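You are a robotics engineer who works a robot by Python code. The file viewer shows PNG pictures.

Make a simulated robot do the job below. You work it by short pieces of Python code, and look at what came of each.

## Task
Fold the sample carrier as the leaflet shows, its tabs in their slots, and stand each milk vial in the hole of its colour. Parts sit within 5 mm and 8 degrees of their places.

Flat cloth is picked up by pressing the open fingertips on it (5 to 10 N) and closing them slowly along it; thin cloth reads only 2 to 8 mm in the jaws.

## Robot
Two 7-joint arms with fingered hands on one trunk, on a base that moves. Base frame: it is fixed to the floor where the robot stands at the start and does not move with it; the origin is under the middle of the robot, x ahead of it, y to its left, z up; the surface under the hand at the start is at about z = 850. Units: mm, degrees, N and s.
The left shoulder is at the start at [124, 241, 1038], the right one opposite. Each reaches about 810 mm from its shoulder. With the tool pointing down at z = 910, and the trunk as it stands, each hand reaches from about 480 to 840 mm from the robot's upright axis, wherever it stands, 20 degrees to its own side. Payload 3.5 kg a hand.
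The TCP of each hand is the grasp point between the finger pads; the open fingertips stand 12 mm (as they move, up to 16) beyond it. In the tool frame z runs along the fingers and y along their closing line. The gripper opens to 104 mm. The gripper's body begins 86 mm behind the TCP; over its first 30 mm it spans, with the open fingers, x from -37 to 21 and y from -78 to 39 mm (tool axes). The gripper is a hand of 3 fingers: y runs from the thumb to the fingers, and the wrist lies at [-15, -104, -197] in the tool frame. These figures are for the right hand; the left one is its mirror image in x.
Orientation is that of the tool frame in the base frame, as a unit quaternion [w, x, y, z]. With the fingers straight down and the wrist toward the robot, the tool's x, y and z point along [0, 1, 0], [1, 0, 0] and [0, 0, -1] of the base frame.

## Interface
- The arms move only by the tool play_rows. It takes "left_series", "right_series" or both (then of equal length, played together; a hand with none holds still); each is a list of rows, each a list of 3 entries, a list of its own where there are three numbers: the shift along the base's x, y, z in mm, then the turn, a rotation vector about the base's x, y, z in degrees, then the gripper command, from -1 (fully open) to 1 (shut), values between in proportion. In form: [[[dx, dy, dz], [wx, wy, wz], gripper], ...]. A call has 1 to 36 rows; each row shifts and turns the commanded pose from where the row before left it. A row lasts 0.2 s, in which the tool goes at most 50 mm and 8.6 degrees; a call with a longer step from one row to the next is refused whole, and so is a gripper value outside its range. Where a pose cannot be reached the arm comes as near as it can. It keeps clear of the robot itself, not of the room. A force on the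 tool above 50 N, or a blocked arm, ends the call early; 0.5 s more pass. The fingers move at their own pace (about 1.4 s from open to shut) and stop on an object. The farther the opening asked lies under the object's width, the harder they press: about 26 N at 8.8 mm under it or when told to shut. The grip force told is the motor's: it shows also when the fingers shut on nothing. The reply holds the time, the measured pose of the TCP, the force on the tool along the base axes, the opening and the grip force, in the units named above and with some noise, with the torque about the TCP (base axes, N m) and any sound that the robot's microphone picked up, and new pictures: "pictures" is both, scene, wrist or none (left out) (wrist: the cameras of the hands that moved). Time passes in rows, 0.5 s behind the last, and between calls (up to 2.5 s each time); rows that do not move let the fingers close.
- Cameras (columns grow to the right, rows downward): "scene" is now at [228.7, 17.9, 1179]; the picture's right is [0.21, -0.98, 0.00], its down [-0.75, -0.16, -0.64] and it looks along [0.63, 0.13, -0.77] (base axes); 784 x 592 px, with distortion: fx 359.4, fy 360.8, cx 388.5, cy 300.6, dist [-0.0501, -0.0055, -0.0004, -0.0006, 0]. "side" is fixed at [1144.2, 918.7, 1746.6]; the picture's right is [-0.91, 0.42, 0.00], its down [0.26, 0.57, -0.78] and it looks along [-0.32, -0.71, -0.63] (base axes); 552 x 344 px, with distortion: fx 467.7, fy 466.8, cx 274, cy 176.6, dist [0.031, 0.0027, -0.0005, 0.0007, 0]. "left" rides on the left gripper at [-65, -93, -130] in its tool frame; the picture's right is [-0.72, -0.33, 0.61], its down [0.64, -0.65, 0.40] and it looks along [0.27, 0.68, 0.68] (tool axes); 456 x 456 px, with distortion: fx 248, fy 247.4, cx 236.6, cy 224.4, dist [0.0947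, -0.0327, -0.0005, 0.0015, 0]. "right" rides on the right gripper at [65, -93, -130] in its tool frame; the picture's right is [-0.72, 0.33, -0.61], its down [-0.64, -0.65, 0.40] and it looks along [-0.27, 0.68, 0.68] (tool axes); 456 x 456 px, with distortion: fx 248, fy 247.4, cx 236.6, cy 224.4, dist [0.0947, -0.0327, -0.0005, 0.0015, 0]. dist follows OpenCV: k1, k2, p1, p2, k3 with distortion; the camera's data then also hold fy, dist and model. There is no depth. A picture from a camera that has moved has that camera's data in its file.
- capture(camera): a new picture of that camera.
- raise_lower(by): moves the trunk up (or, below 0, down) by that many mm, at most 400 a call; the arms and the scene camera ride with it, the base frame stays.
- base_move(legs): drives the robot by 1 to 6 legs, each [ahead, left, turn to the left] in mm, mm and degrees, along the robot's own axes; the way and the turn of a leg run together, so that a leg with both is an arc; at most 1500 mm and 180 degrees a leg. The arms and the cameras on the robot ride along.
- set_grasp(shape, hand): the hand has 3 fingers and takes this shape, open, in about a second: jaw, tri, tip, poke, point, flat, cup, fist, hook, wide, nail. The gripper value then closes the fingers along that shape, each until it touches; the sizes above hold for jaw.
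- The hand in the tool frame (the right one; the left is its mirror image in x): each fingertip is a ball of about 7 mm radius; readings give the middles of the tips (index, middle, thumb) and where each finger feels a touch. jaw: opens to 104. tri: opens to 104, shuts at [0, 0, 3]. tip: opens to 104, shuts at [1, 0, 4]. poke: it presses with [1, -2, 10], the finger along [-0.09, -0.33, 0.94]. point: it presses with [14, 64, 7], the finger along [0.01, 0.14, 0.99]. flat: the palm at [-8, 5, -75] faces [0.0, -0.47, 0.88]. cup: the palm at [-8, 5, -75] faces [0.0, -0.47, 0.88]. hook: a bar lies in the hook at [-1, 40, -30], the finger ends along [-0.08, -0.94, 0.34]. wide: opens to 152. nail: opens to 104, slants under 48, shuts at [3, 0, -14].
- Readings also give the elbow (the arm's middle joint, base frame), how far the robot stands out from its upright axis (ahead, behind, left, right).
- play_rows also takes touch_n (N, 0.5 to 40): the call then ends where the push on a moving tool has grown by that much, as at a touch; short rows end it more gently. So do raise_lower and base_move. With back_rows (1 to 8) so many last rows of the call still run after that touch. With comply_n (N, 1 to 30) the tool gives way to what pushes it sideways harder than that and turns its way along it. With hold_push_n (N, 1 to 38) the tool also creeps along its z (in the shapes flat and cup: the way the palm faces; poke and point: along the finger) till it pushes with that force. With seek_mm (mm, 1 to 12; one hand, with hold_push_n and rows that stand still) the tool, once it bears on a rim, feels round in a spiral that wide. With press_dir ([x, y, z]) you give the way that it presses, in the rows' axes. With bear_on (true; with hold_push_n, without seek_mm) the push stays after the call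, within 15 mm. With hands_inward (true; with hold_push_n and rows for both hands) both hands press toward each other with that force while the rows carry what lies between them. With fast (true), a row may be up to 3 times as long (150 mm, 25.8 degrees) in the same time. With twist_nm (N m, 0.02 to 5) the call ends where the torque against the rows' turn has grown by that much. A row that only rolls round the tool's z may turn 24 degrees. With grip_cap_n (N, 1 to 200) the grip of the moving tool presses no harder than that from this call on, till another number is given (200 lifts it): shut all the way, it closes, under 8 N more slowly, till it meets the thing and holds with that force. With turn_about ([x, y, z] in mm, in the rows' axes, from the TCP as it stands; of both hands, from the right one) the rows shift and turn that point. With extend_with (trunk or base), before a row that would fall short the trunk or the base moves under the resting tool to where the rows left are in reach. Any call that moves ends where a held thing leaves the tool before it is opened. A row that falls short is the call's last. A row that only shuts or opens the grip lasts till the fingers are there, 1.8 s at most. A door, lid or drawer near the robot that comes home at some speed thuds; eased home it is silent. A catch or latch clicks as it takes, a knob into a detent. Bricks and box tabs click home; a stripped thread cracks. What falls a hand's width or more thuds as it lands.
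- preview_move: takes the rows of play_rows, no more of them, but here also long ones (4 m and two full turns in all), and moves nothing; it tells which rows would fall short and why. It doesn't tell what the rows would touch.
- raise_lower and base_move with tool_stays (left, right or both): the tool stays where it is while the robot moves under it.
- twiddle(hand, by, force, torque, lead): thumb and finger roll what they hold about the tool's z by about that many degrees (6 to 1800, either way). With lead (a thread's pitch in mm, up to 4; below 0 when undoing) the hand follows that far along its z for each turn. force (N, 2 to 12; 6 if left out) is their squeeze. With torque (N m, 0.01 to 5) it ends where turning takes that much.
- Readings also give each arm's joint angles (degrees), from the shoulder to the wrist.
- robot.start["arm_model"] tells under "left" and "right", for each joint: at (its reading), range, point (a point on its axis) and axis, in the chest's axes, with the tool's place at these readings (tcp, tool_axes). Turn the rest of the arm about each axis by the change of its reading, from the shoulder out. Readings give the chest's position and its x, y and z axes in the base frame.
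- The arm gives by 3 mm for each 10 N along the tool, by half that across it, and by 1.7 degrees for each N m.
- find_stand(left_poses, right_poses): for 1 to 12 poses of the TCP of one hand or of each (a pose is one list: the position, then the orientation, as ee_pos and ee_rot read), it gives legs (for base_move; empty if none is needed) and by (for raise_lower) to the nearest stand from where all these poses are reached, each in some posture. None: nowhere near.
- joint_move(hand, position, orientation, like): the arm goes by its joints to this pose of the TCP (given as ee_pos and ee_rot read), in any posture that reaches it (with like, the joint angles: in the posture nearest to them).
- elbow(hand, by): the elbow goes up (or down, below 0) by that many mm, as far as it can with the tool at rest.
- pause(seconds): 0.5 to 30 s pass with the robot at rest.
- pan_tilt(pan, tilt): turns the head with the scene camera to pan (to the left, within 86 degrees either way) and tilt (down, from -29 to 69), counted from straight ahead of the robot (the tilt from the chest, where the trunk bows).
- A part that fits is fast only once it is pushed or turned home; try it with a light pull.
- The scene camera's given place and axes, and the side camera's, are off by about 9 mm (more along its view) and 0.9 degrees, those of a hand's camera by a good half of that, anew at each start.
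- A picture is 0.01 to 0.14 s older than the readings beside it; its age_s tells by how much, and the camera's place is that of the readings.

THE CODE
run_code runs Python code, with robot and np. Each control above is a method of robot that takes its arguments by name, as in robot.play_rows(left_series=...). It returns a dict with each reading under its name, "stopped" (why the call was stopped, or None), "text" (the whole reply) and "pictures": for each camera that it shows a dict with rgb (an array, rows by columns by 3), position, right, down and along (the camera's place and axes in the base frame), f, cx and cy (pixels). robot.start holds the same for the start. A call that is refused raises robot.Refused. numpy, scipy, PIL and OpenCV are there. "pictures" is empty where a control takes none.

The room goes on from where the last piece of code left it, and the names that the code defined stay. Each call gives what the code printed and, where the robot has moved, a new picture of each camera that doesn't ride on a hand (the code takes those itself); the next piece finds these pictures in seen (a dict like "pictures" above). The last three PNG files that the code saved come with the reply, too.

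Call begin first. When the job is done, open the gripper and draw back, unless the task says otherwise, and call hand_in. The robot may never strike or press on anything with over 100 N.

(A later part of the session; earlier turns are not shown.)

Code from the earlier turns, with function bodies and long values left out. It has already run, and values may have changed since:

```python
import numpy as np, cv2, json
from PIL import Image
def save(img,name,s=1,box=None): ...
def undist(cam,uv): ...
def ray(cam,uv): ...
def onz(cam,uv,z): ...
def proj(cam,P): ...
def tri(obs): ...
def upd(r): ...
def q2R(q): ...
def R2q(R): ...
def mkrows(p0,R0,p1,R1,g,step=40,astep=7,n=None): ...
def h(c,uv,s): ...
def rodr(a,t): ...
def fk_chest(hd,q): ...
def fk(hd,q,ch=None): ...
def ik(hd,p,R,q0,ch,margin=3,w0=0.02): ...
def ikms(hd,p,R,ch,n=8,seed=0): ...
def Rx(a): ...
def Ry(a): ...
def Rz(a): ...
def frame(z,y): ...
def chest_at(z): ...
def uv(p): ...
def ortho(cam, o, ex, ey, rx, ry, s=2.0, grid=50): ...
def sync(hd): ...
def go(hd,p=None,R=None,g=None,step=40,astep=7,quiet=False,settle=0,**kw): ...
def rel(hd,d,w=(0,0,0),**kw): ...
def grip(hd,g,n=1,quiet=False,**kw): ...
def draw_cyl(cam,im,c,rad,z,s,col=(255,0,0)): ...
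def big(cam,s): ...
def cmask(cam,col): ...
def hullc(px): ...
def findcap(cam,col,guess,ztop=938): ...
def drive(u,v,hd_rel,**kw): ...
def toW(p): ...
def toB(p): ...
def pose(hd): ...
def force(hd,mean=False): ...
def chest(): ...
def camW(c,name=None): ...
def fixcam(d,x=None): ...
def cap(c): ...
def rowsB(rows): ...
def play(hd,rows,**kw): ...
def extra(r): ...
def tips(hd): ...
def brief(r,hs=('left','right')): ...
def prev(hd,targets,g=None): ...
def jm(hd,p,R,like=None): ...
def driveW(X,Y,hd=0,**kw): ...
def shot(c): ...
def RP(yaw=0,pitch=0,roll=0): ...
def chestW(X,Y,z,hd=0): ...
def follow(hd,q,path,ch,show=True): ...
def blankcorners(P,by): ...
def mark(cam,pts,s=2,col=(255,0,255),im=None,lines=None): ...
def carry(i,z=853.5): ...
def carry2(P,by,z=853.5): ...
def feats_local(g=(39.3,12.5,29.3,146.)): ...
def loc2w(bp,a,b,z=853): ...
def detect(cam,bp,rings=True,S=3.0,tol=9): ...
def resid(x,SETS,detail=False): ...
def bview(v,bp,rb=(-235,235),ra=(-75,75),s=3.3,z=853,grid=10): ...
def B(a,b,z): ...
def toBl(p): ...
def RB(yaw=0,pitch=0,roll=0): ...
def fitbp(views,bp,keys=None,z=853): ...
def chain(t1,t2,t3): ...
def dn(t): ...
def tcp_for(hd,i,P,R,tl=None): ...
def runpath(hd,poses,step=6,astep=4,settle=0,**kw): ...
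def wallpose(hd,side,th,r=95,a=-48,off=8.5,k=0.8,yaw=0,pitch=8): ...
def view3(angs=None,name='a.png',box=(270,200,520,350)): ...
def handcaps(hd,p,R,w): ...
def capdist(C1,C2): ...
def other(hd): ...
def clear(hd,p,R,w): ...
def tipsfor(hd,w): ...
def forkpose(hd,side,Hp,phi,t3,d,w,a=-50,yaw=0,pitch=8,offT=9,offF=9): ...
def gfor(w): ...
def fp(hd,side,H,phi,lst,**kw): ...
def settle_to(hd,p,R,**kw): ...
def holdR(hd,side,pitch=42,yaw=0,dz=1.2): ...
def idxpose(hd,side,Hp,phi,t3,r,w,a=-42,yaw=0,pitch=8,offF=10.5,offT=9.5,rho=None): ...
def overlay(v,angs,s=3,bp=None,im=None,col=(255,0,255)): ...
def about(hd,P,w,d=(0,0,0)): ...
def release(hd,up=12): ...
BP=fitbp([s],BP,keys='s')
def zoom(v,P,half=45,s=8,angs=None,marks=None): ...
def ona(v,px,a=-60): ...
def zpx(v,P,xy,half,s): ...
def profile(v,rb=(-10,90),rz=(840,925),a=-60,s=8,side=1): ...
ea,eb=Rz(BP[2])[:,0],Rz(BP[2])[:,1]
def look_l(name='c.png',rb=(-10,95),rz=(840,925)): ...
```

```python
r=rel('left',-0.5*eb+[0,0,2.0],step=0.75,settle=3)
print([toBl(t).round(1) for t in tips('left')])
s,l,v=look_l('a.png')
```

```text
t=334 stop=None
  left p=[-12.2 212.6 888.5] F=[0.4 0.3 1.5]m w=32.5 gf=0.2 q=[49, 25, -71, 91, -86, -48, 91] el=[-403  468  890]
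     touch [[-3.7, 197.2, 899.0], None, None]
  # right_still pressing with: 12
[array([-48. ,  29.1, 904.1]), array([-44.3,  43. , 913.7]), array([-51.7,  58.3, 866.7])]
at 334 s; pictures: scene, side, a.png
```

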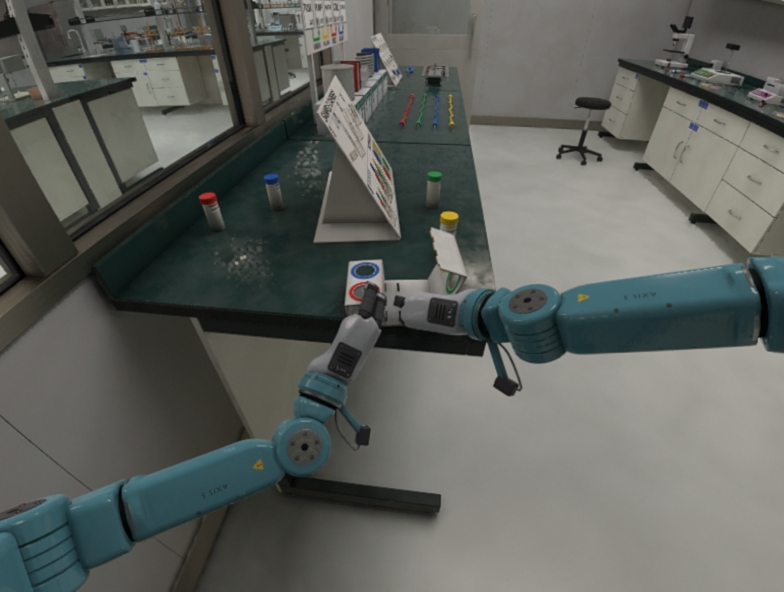

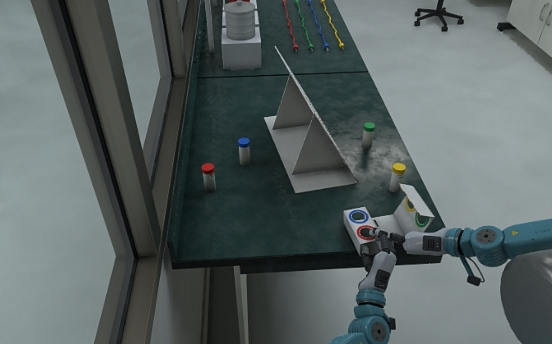

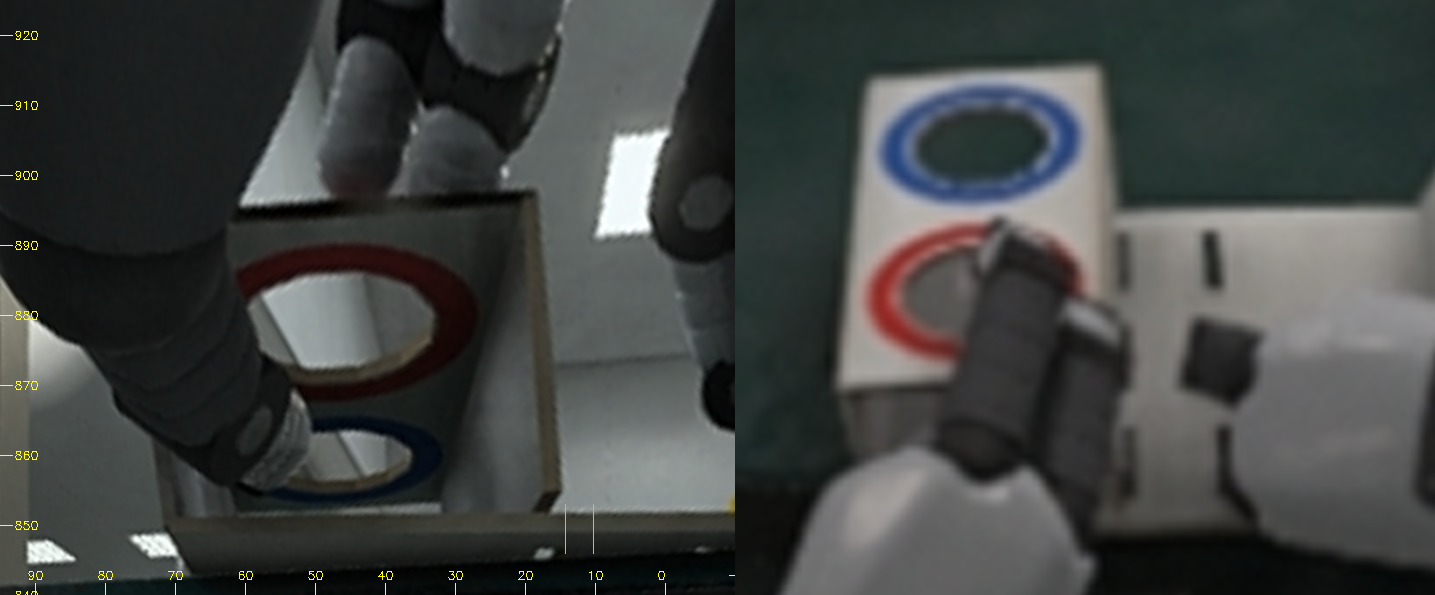

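```python
r=rel('left',[0,0,1.5],step=0.75,quiet=True)
r=rel('left',-2.0*eb,step=0.75,settle=3)
print([toBl(t).round(1) for t in tips('left')])
s,l,v=look_l('a.png')
```

```text
t=336 stop=None
  left p=[-10.6 210.5 891. ] F=[-0.2  0.2  1. ]m w=32.9 gf=0.1 q=[49, 25, -71, 91, -86, -48, 91] el=[-403  467  891]
     touch [[-2.3, 193.6, 902.7], None, None]
  # right_still pressing with: 12
[array([-45.6,  26.7, 908.8]), array([-43.1,  40.7, 916.2]), array([-50.4,  56. , 869.2])]
at 336 s; pictures: scene, side, a.png
```

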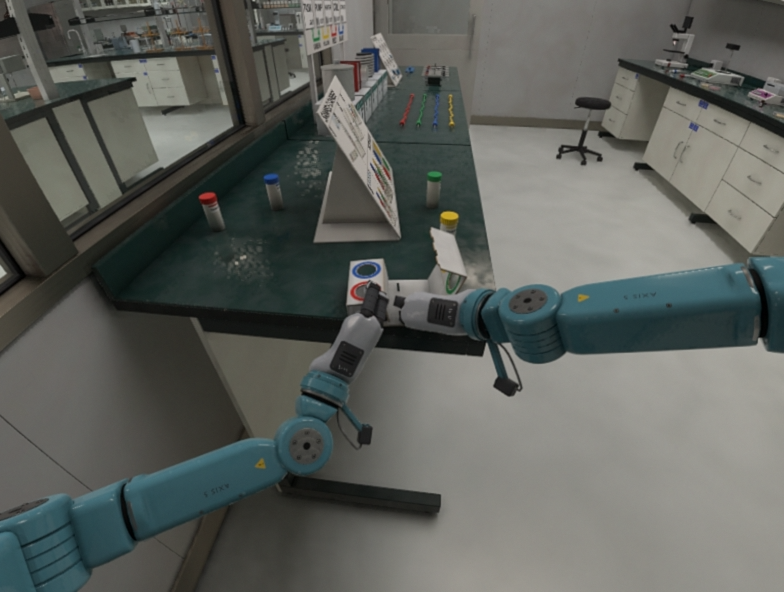

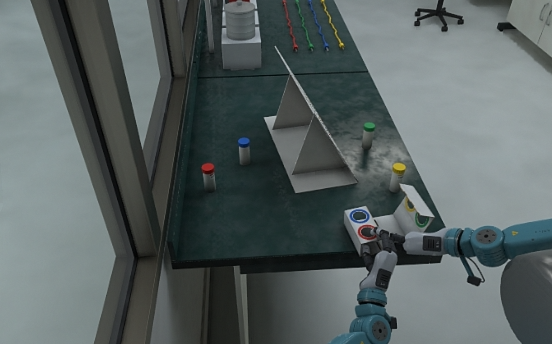

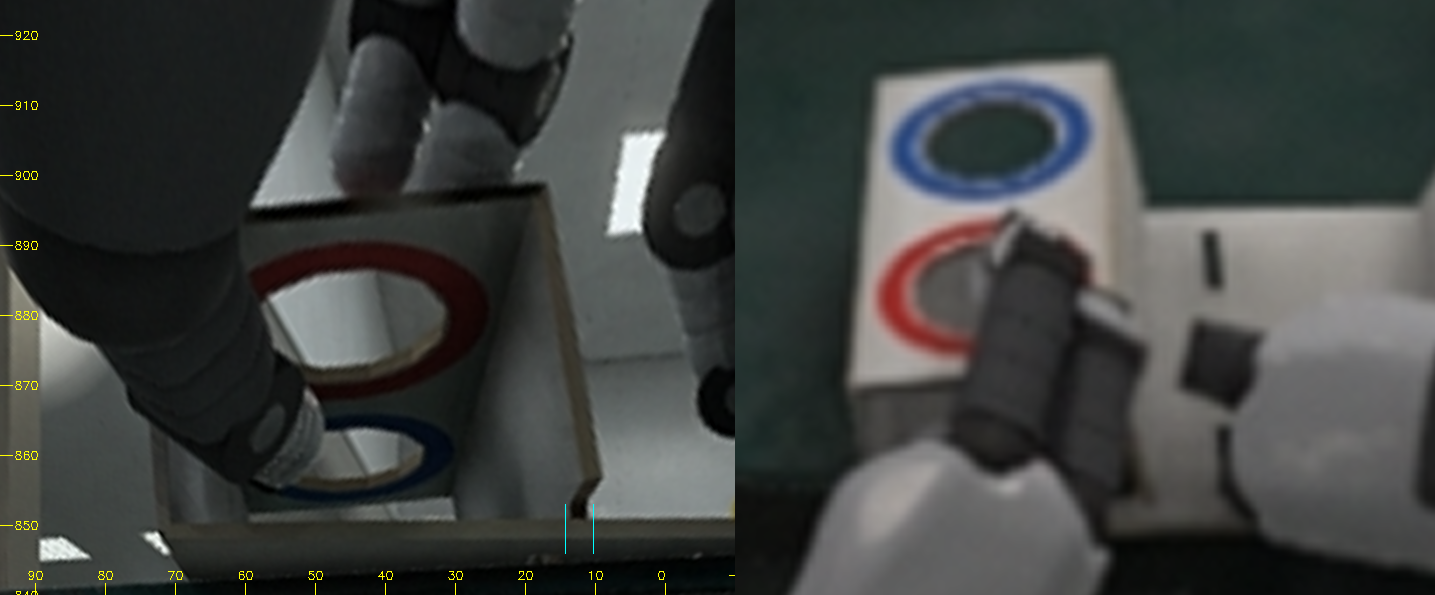

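```python
r=rel('left',[0,0,-4.0],step=0.75,settle=3)
print([toBl(t).round(1) for t in tips('left')])
s,l,v=look_l('a.png')
```

```text
t=338 stop=None
  left p=[-11.1 210.9 887.7] F=[-0.4  0.3  2.1]m w=33.5 gf=0.0 q=[49, 25, -71, 90, -87, -48, 92] el=[-402  467  889]
     touch [[-2.1, 193.6, 901.0], None, None]
  # right_still pressing with: 12
[array([-45.6,  27. , 905.9]), array([-43.6,  41.1, 912.9]), array([-50.9,  56.4, 865.9])]
at 338 s; pictures: scene, side, a.png
```

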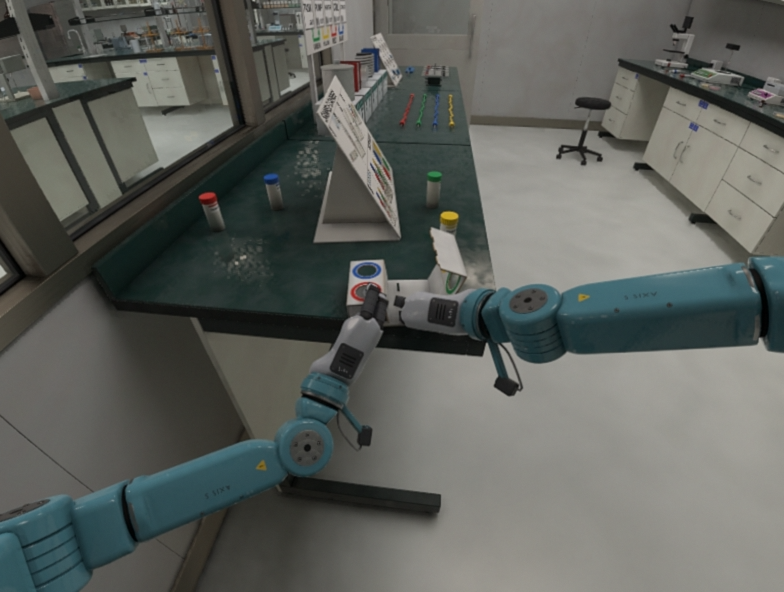

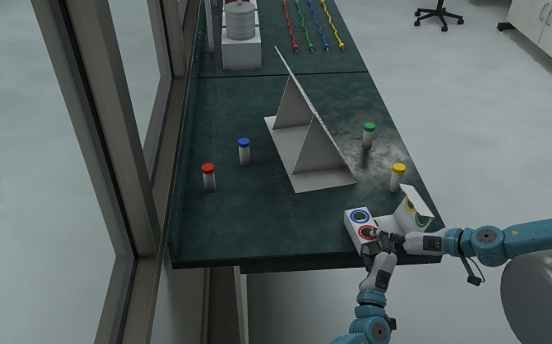

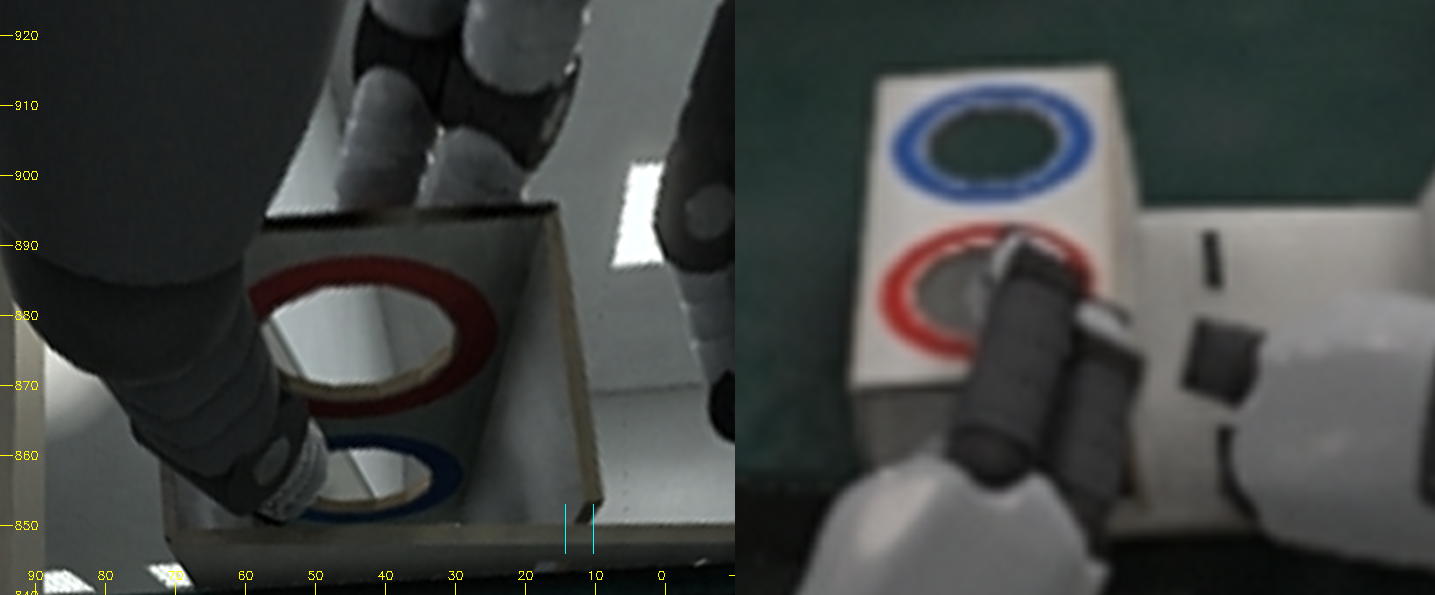

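```python
r=rel('left',[0,0,1.5],step=0.75,quiet=True)
r=rel('left',1.7*eb,step=0.6,quiet=True,settle=1)
r=rel('left',[0,0,-3.5],step=0.75,settle=3)
print([toBl(t).round(1) for t in tips('left')])
s,l,v=look_l('a.png')
```

```text
t=342 stop=None
  left p=[-12.  212.3 885.5] F=[-0.2  0.9  4.7]m w=33.6 gf=0.0 q=[48, 25, -71, 90, -87, -49, 92] el=[-406  468  888]
     touch [[-2.7, 195.4, 899.0], None, None]
  # right_still pressing with: 12
[array([-46.3,  27.6, 903.7]), array([-44.2,  42.7, 910.8]), array([-51.4,  57.8, 863.7])]
at 342 s; pictures: scene, side, a.png
```

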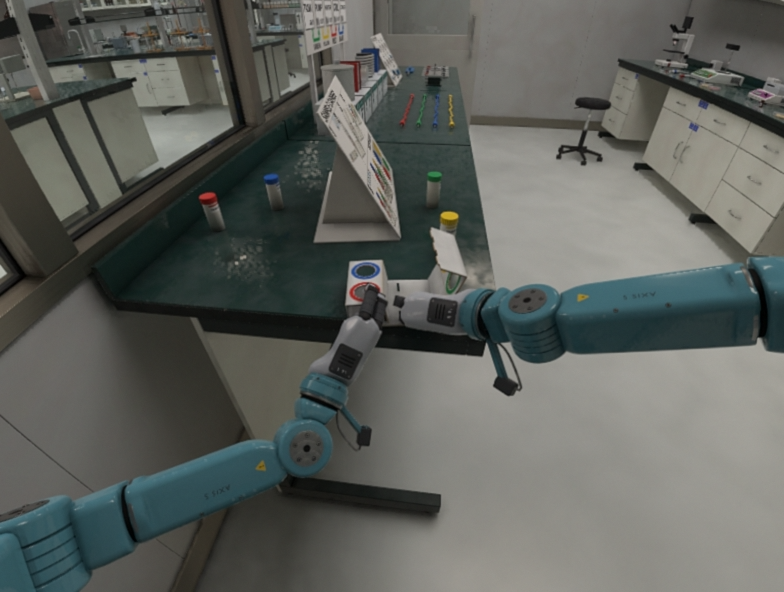

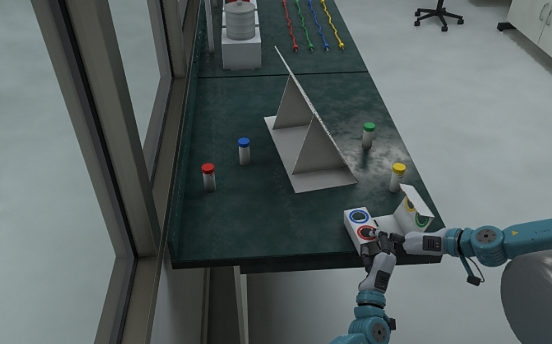

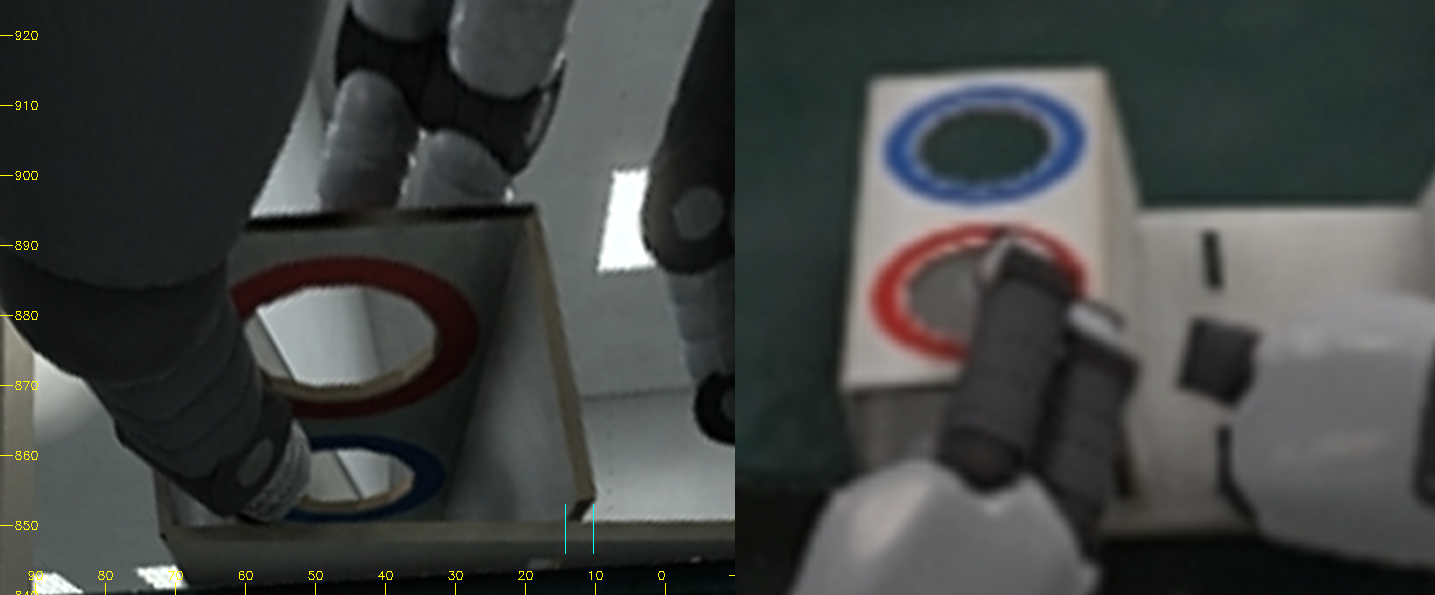

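```python
def avgcap(c,n=4):
    vs=[cap(c) for _ in range(n)]
    v=dict(vs[0]);v['rgb']=np.mean([x['rgb'].astype(float) for x in vs],0).round().astype(np.uint8)
    v['position']=np.mean([x['position'] for x in vs],0)
    for k in('right','down','along'): v[k]=np.mean([x[k] for x in vs],0);v[k]/=np.linalg.norm(v[k])
    return v
s=avgcap('scene',4);v=avgcap('right',4)
def enh(im,lo=None,hi=None):
    f=im.astype(float);lo=np.percentile(f,1) if lo is None else lo;hi=np.percentile(f,99.5) if hi is None else hi
    return np.clip((f-lo)/(hi-lo)*255,0,255).astype(np.uint8)
S=cv2.resize(s['rgb'][255:330,365:410],None,fx=13,fy=13,interpolation=cv2.INTER_CUBIC)
S=enh(S,40,190)
S2=S.copy()
for b in(10.3,14.3,-10.3,-14.3):
    px=(proj(s,np.array([B(-60,b,853),B(60,b,853)]))+0.5-[365,255])*13
    cv2.line(S2,tuple(px[0].astype(int).tolist()),tuple(px[1].astype(int).tolist()),(255,0,255),1)
Image.fromarray(np.hstack([S,S2])).save('a.png')
print(toBl(v['position']),toBl(s['position']))
px=proj(v,np.array([B(-60,12,853),B(60,12,853)]));print(px)
V=cv2.resize(v['rgb'][140:300,200:320],None,fx=6,fy=6,interpolation=cv2.INTER_CUBIC)
Image.fromarray(np.rot90(enh(V,10,130),1).copy()).save('b.png')
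```

```text
[-204.6 -123.9  887.5] [-483.5   31.2 1267.9]
[[226.5 200.4]
 [231.9 270.9]]
at 342 s; pictures: a.png, b.png
```

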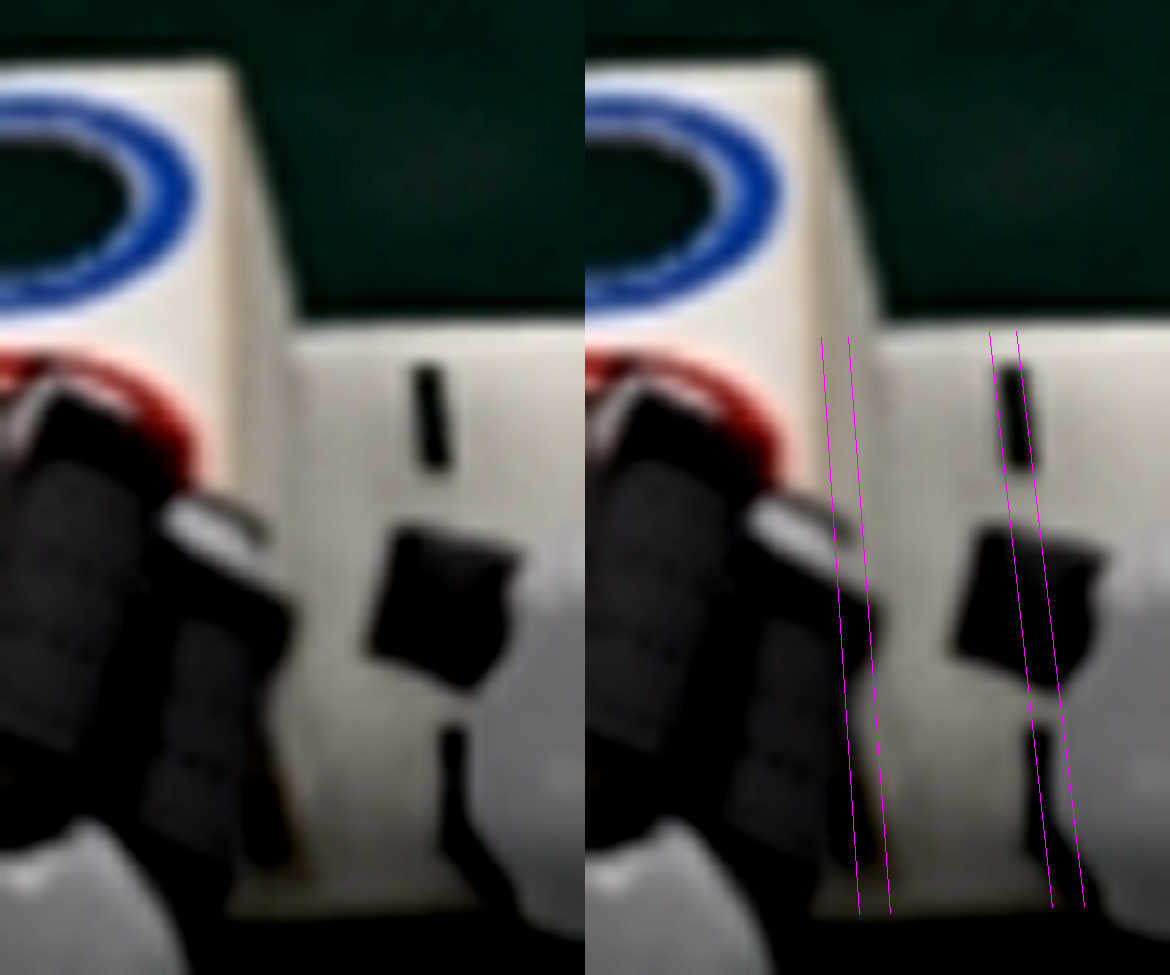

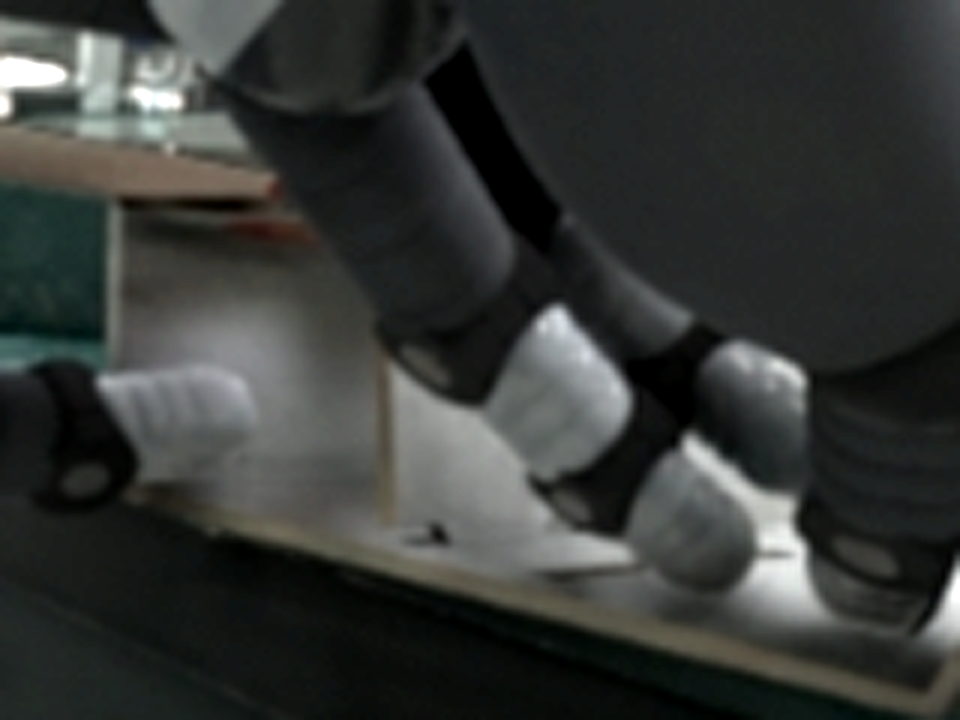

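```python
def look2(name='a.png'):
    s=avgcap('scene',3);v=avgcap('right',3);l=avgcap('left',3)
    S=enh(cv2.resize(s['rgb'][255:330,370:405],None,fx=9,fy=9,interpolation=cv2.INTER_CUBIC),40,190)
    for b in(10.3,14.3):
        px=(proj(s,np.array([B(-75,b,853),B(-62,b,853),B(62,b,853),B(85,b,853)]))+0.5+[0.4,0]-[370,255])*9
        for i in(0,2): cv2.line(S,tuple(px[i].astype(int).tolist()),tuple(px[i+1].astype(int).tolist()),(255,0,255),1)
    V=np.rot90(enh(cv2.resize(v['rgb'][185:240,212:262],None,fx=10,fy=10,interpolation=cv2.INTER_CUBIC),10,130),1)
    P=profile(l,(-5,80),(840,915),s=7)
    H=S.shape[0]
    pad=lambda im:np.vstack([im,np.zeros((H-im.shape[0],im.shape[1],3),np.uint8)])
    Image.fromarray(np.hstack([pad(P),S,pad(V)])).save(name)
    return s,l,v
r=rel('left',[0,0,5.0],step=1,quiet=True)
r=rel('left',0.8*eb,step=0.6,settle=3)
print([toBl(t).round(1) for t in tips('left')])
s,l,v=look2()
```

```text
t=344 stop=None
  left p=[-11.4 213.5 890.1] F=[-0.5 -0.2  0.5]m w=32.8 gf=0.1 q=[48, 25, -71, 91, -86, -48, 91] el=[-404  467  892]
     touch [[-3.6, 196.7, 900.3], None, None]
  # right_still pressing with: 12
[array([-46.3,  28.3, 907.6]), array([-43.3,  43.7, 915.3]), array([-50.6,  59. , 868.3])]
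at 344 s; pictures: scene, side, a.png
```

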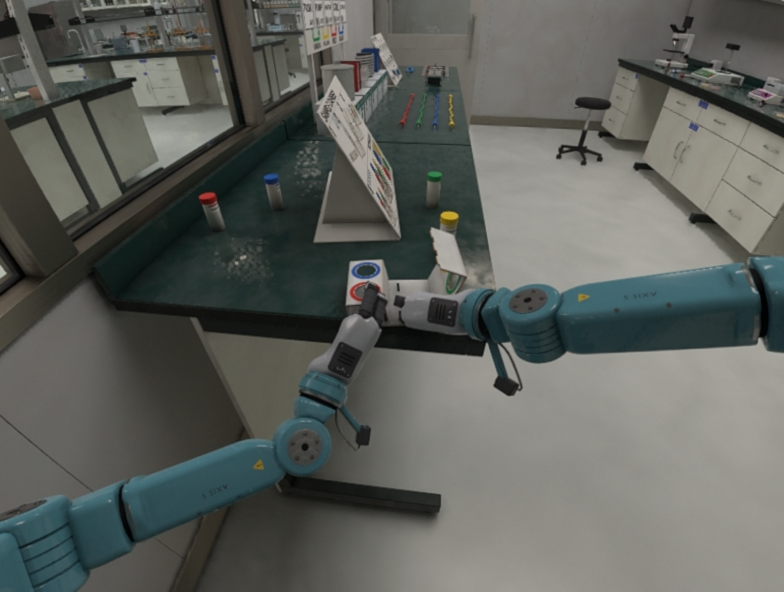

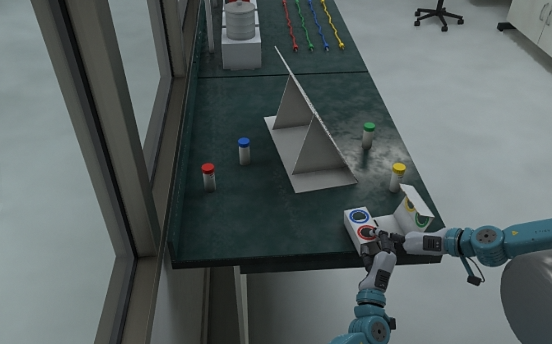

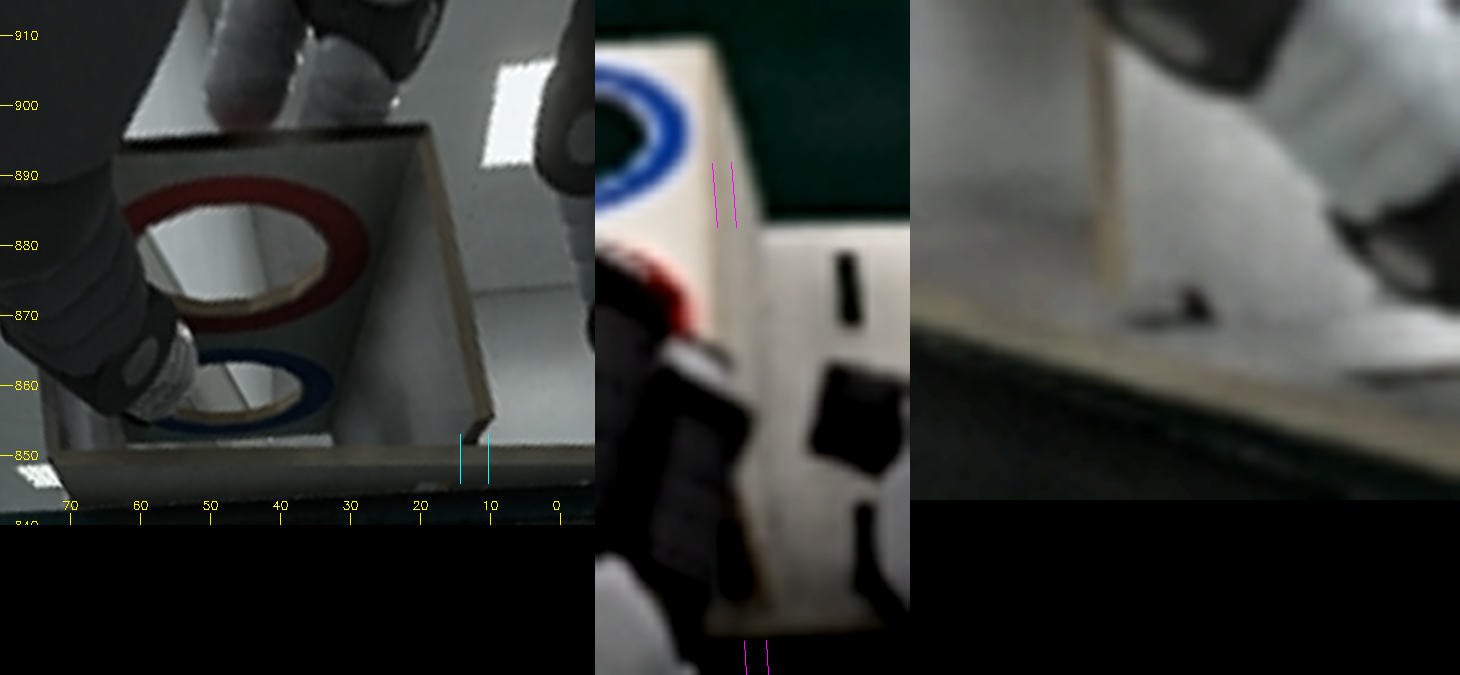

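```python
r=rel('left',[0,0,-2.0],step=0.75,settle=2)
r=rel('left',3.5*eb,step=0.6,settle=3)
print([toBl(t).round(1) for t in tips('left')])
s,l,v=look2()
```

```text
t=346 stop=None
  left p=[-11.8 212.8 888.7] F=[ 0.3 -0.3  0.9]m w=32.4 gf=0.0 q=[48, 25, -71, 91, -86, -48, 91] el=[-404  468  890]
     touch [[-3.9, 195.4, 900.2], None, None]
  # right_still pressing with: 12
t=348 stop=None
  left p=[-12.5 215.9 888.2] F=[ 0.5 -0.7  1.7]m w=34.9 gf=0.1 q=[48, 26, -71, 91, -86, -48, 92] el=[-408  470  889]
     touch [[-4.4, 198.8, 898.9], None, [-20.9, 236.4, 863.5]]
  # right_still pressing with: 12
[array([-46.6,  32.3, 905.6]), array([-44. ,  46.4, 913.4]), array([-51.3,  61.6, 866.4])]
at 348 s; pictures: scene, side, a.png
```

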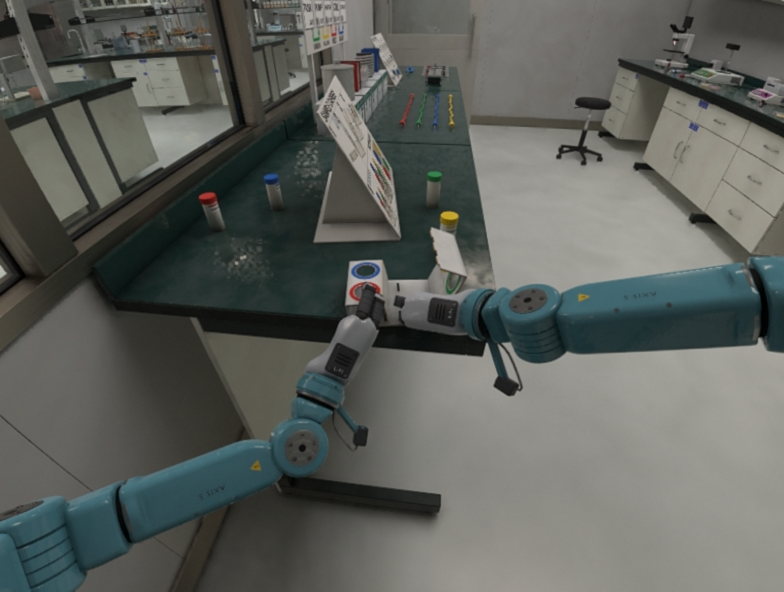

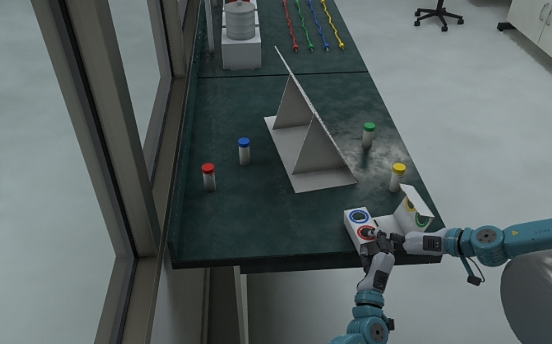

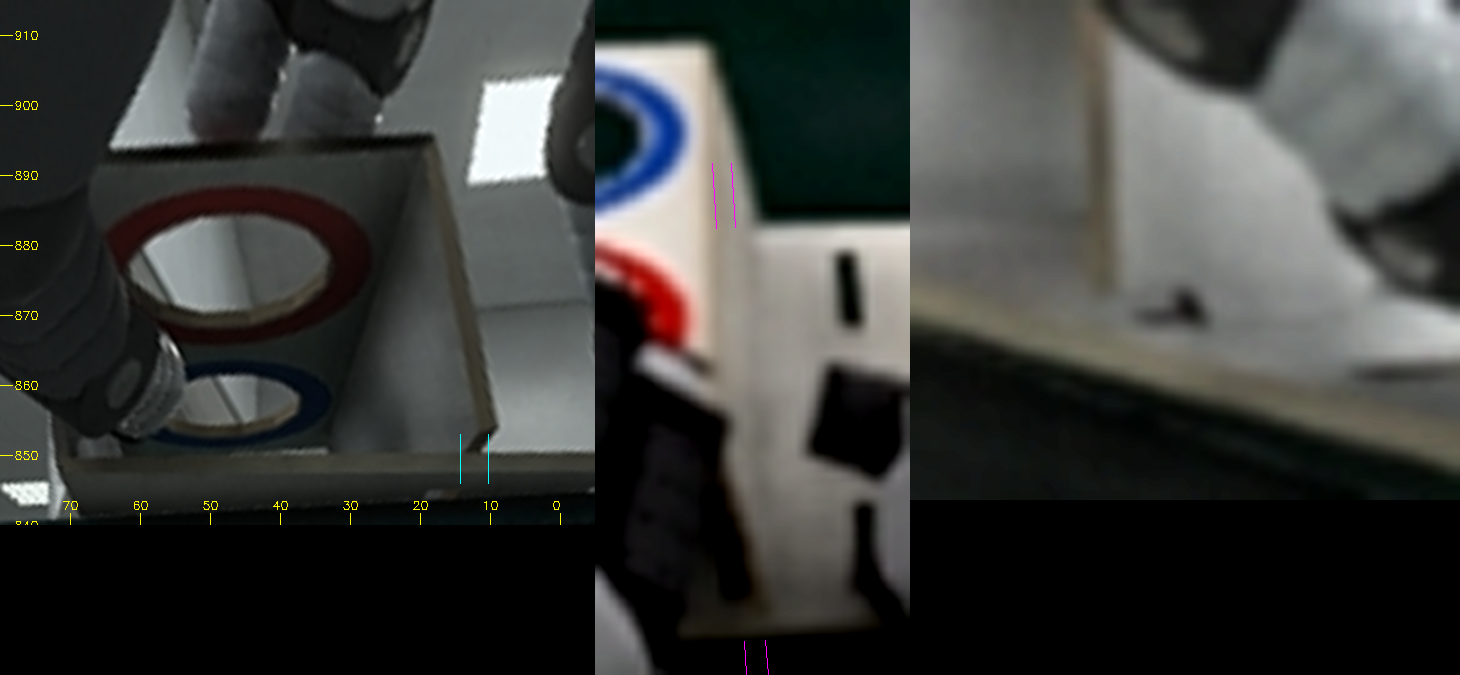

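```python
r=rel('left',1.0*eb,step=0.4,settle=3)
print([toBl(t).round(1) for t in tips('left')])
s,l,v=look2()
```

```text
t=350 stop=None
  left p=[-12.2 216.6 888.2] F=[-0.9 -2.7  2. ]m w=34.6 gf=0.0 q=[48, 26, -70, 91, -86, -48, 92] el=[-408  470  889]
     touch [[-2.9, 199.6, 900.3], None, [-21.2, 237.1, 864.1]]
  # right_still pressing with: 12
[array([-46.2,  32.8, 905.5]), array([-43.5,  46.8, 913.4]), array([-50.8,  61.6, 866. ])]
at 349 s; pictures: scene, side, a.png
```

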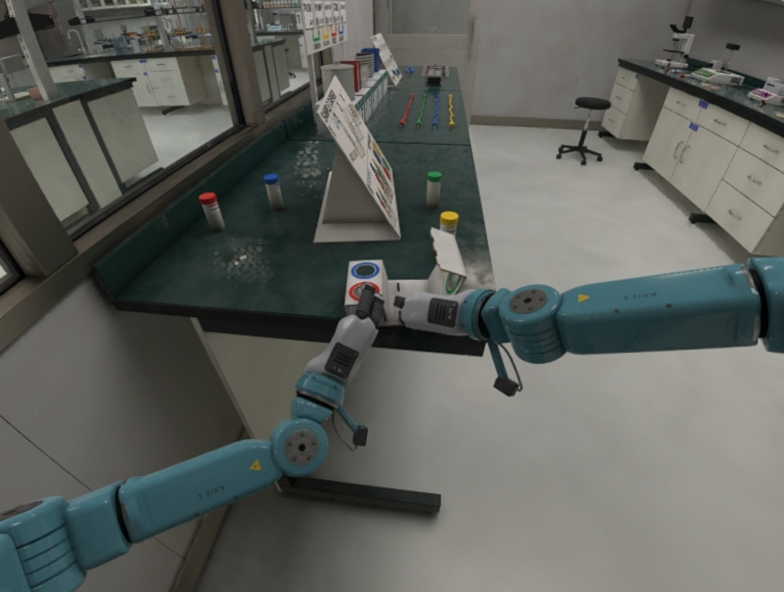

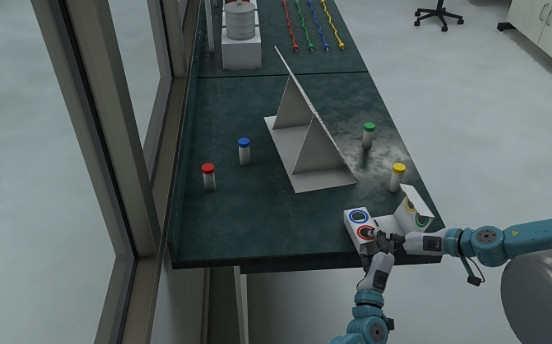

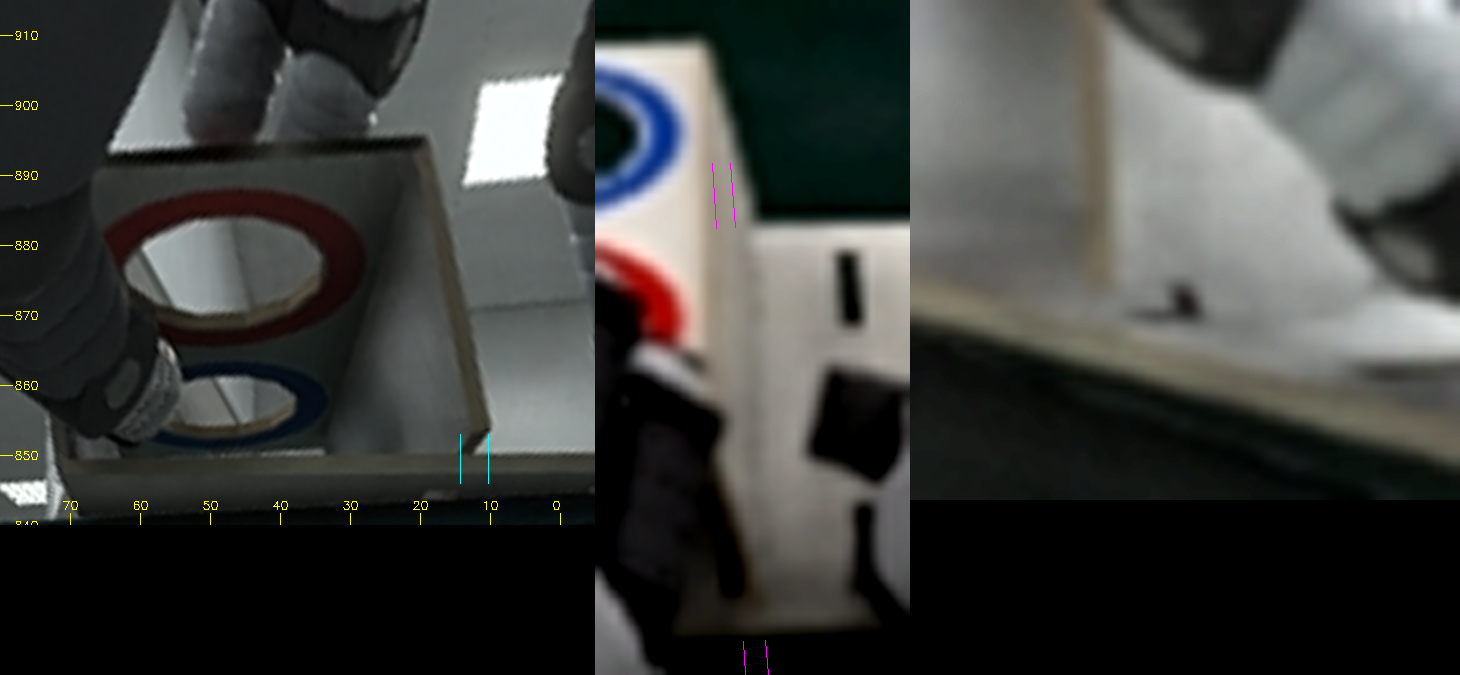

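```python
r=rel('left',1.3*eb,step=0.4,settle=3)
print([toBl(t).round(1) for t in tips('left')])
s,l,v=look2()
```

```text
t=351 stop=None
  left p=[-12.9 217.8 887.7] F=[ 0.9 -3.5  0.8]m w=34.0 gf=0.0 q=[48, 26, -70, 91, -86, -48, 92] el=[-409  472  892]
     touch [[-4.6, 201.5, 899.5], None, [-20.1, 237.4, 862.3]]
  # right_still pressing with: 12
[array([-46.6,  34.1, 904.9]), array([-44. ,  48.1, 912.9]), array([-51.2,  63. , 865.6])]
at 351 s; pictures: scene, side, a.png
```

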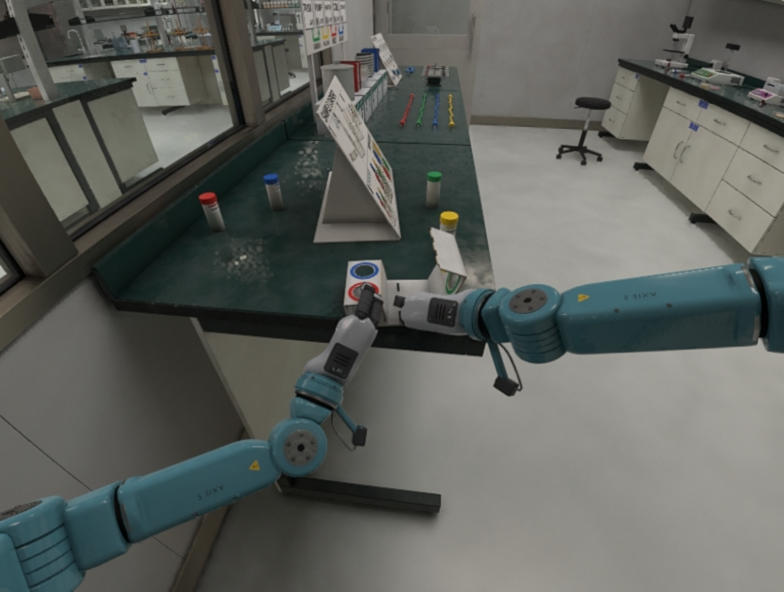

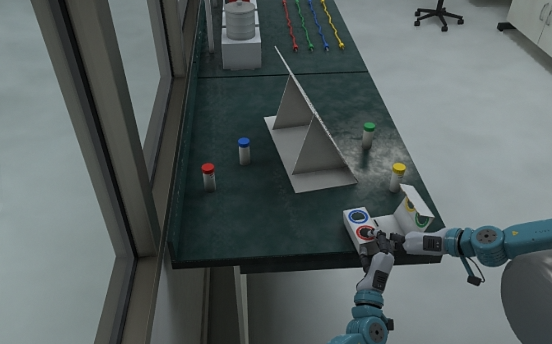

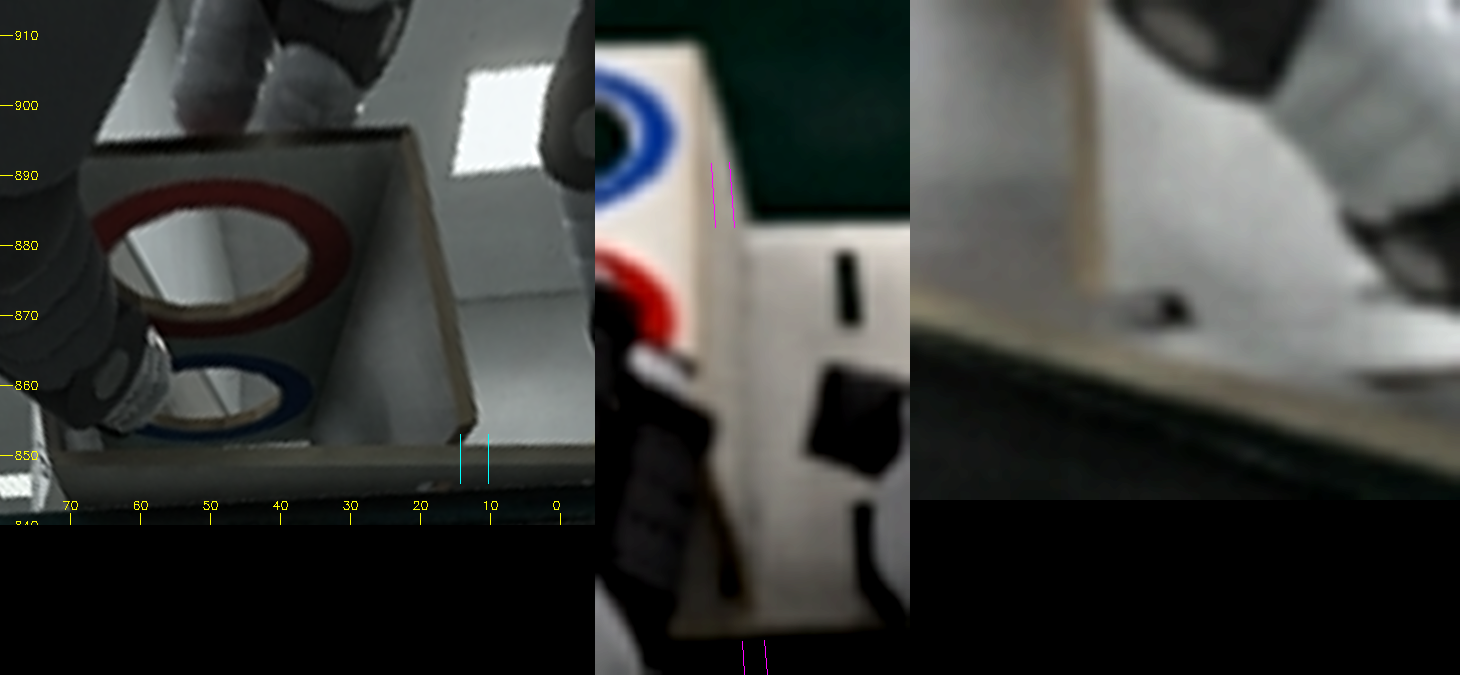

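```python
r=rel('left',0.9*eb,step=0.3,settle=2)
r=rel('left',[0,0,-1.5],step=0.5,settle=3)
print([toBl(t).round(1) for t in tips('left')])
s,l,v=look2()
```

```text
t=352 stop=None
  left p=[-13.  217.9 887.6] F=[ 0.9 -4.6  1. ]m w=34.0 gf=0.1 q=[48, 26, -71, 91, -87, -48, 92] el=[-409  472  892]
     touch [[-4.0, 200.5, 898.7], None, [-20.2, 238.7, 863.3]]
  # right_still pressing with: 12
t=354 stop=None
  left p=[-13.5 218.  887.2] F=[ 1.3 -5.1  2.6]m w=31.0 gf=0.1 q=[48, 26, -71, 91, -87, -48, 92] el=[-409  472  892]
     touch [[-4.8, 201.4, 898.5], None, [-21.2, 238.8, 862.4]]
  # right_still pressing with: 12
[array([-46. ,  34.1, 904. ]), array([-44.6,  48.5, 912.4]), array([-51. ,  64.7, 865.5])]
at 354 s; pictures: scene, side, a.png
```

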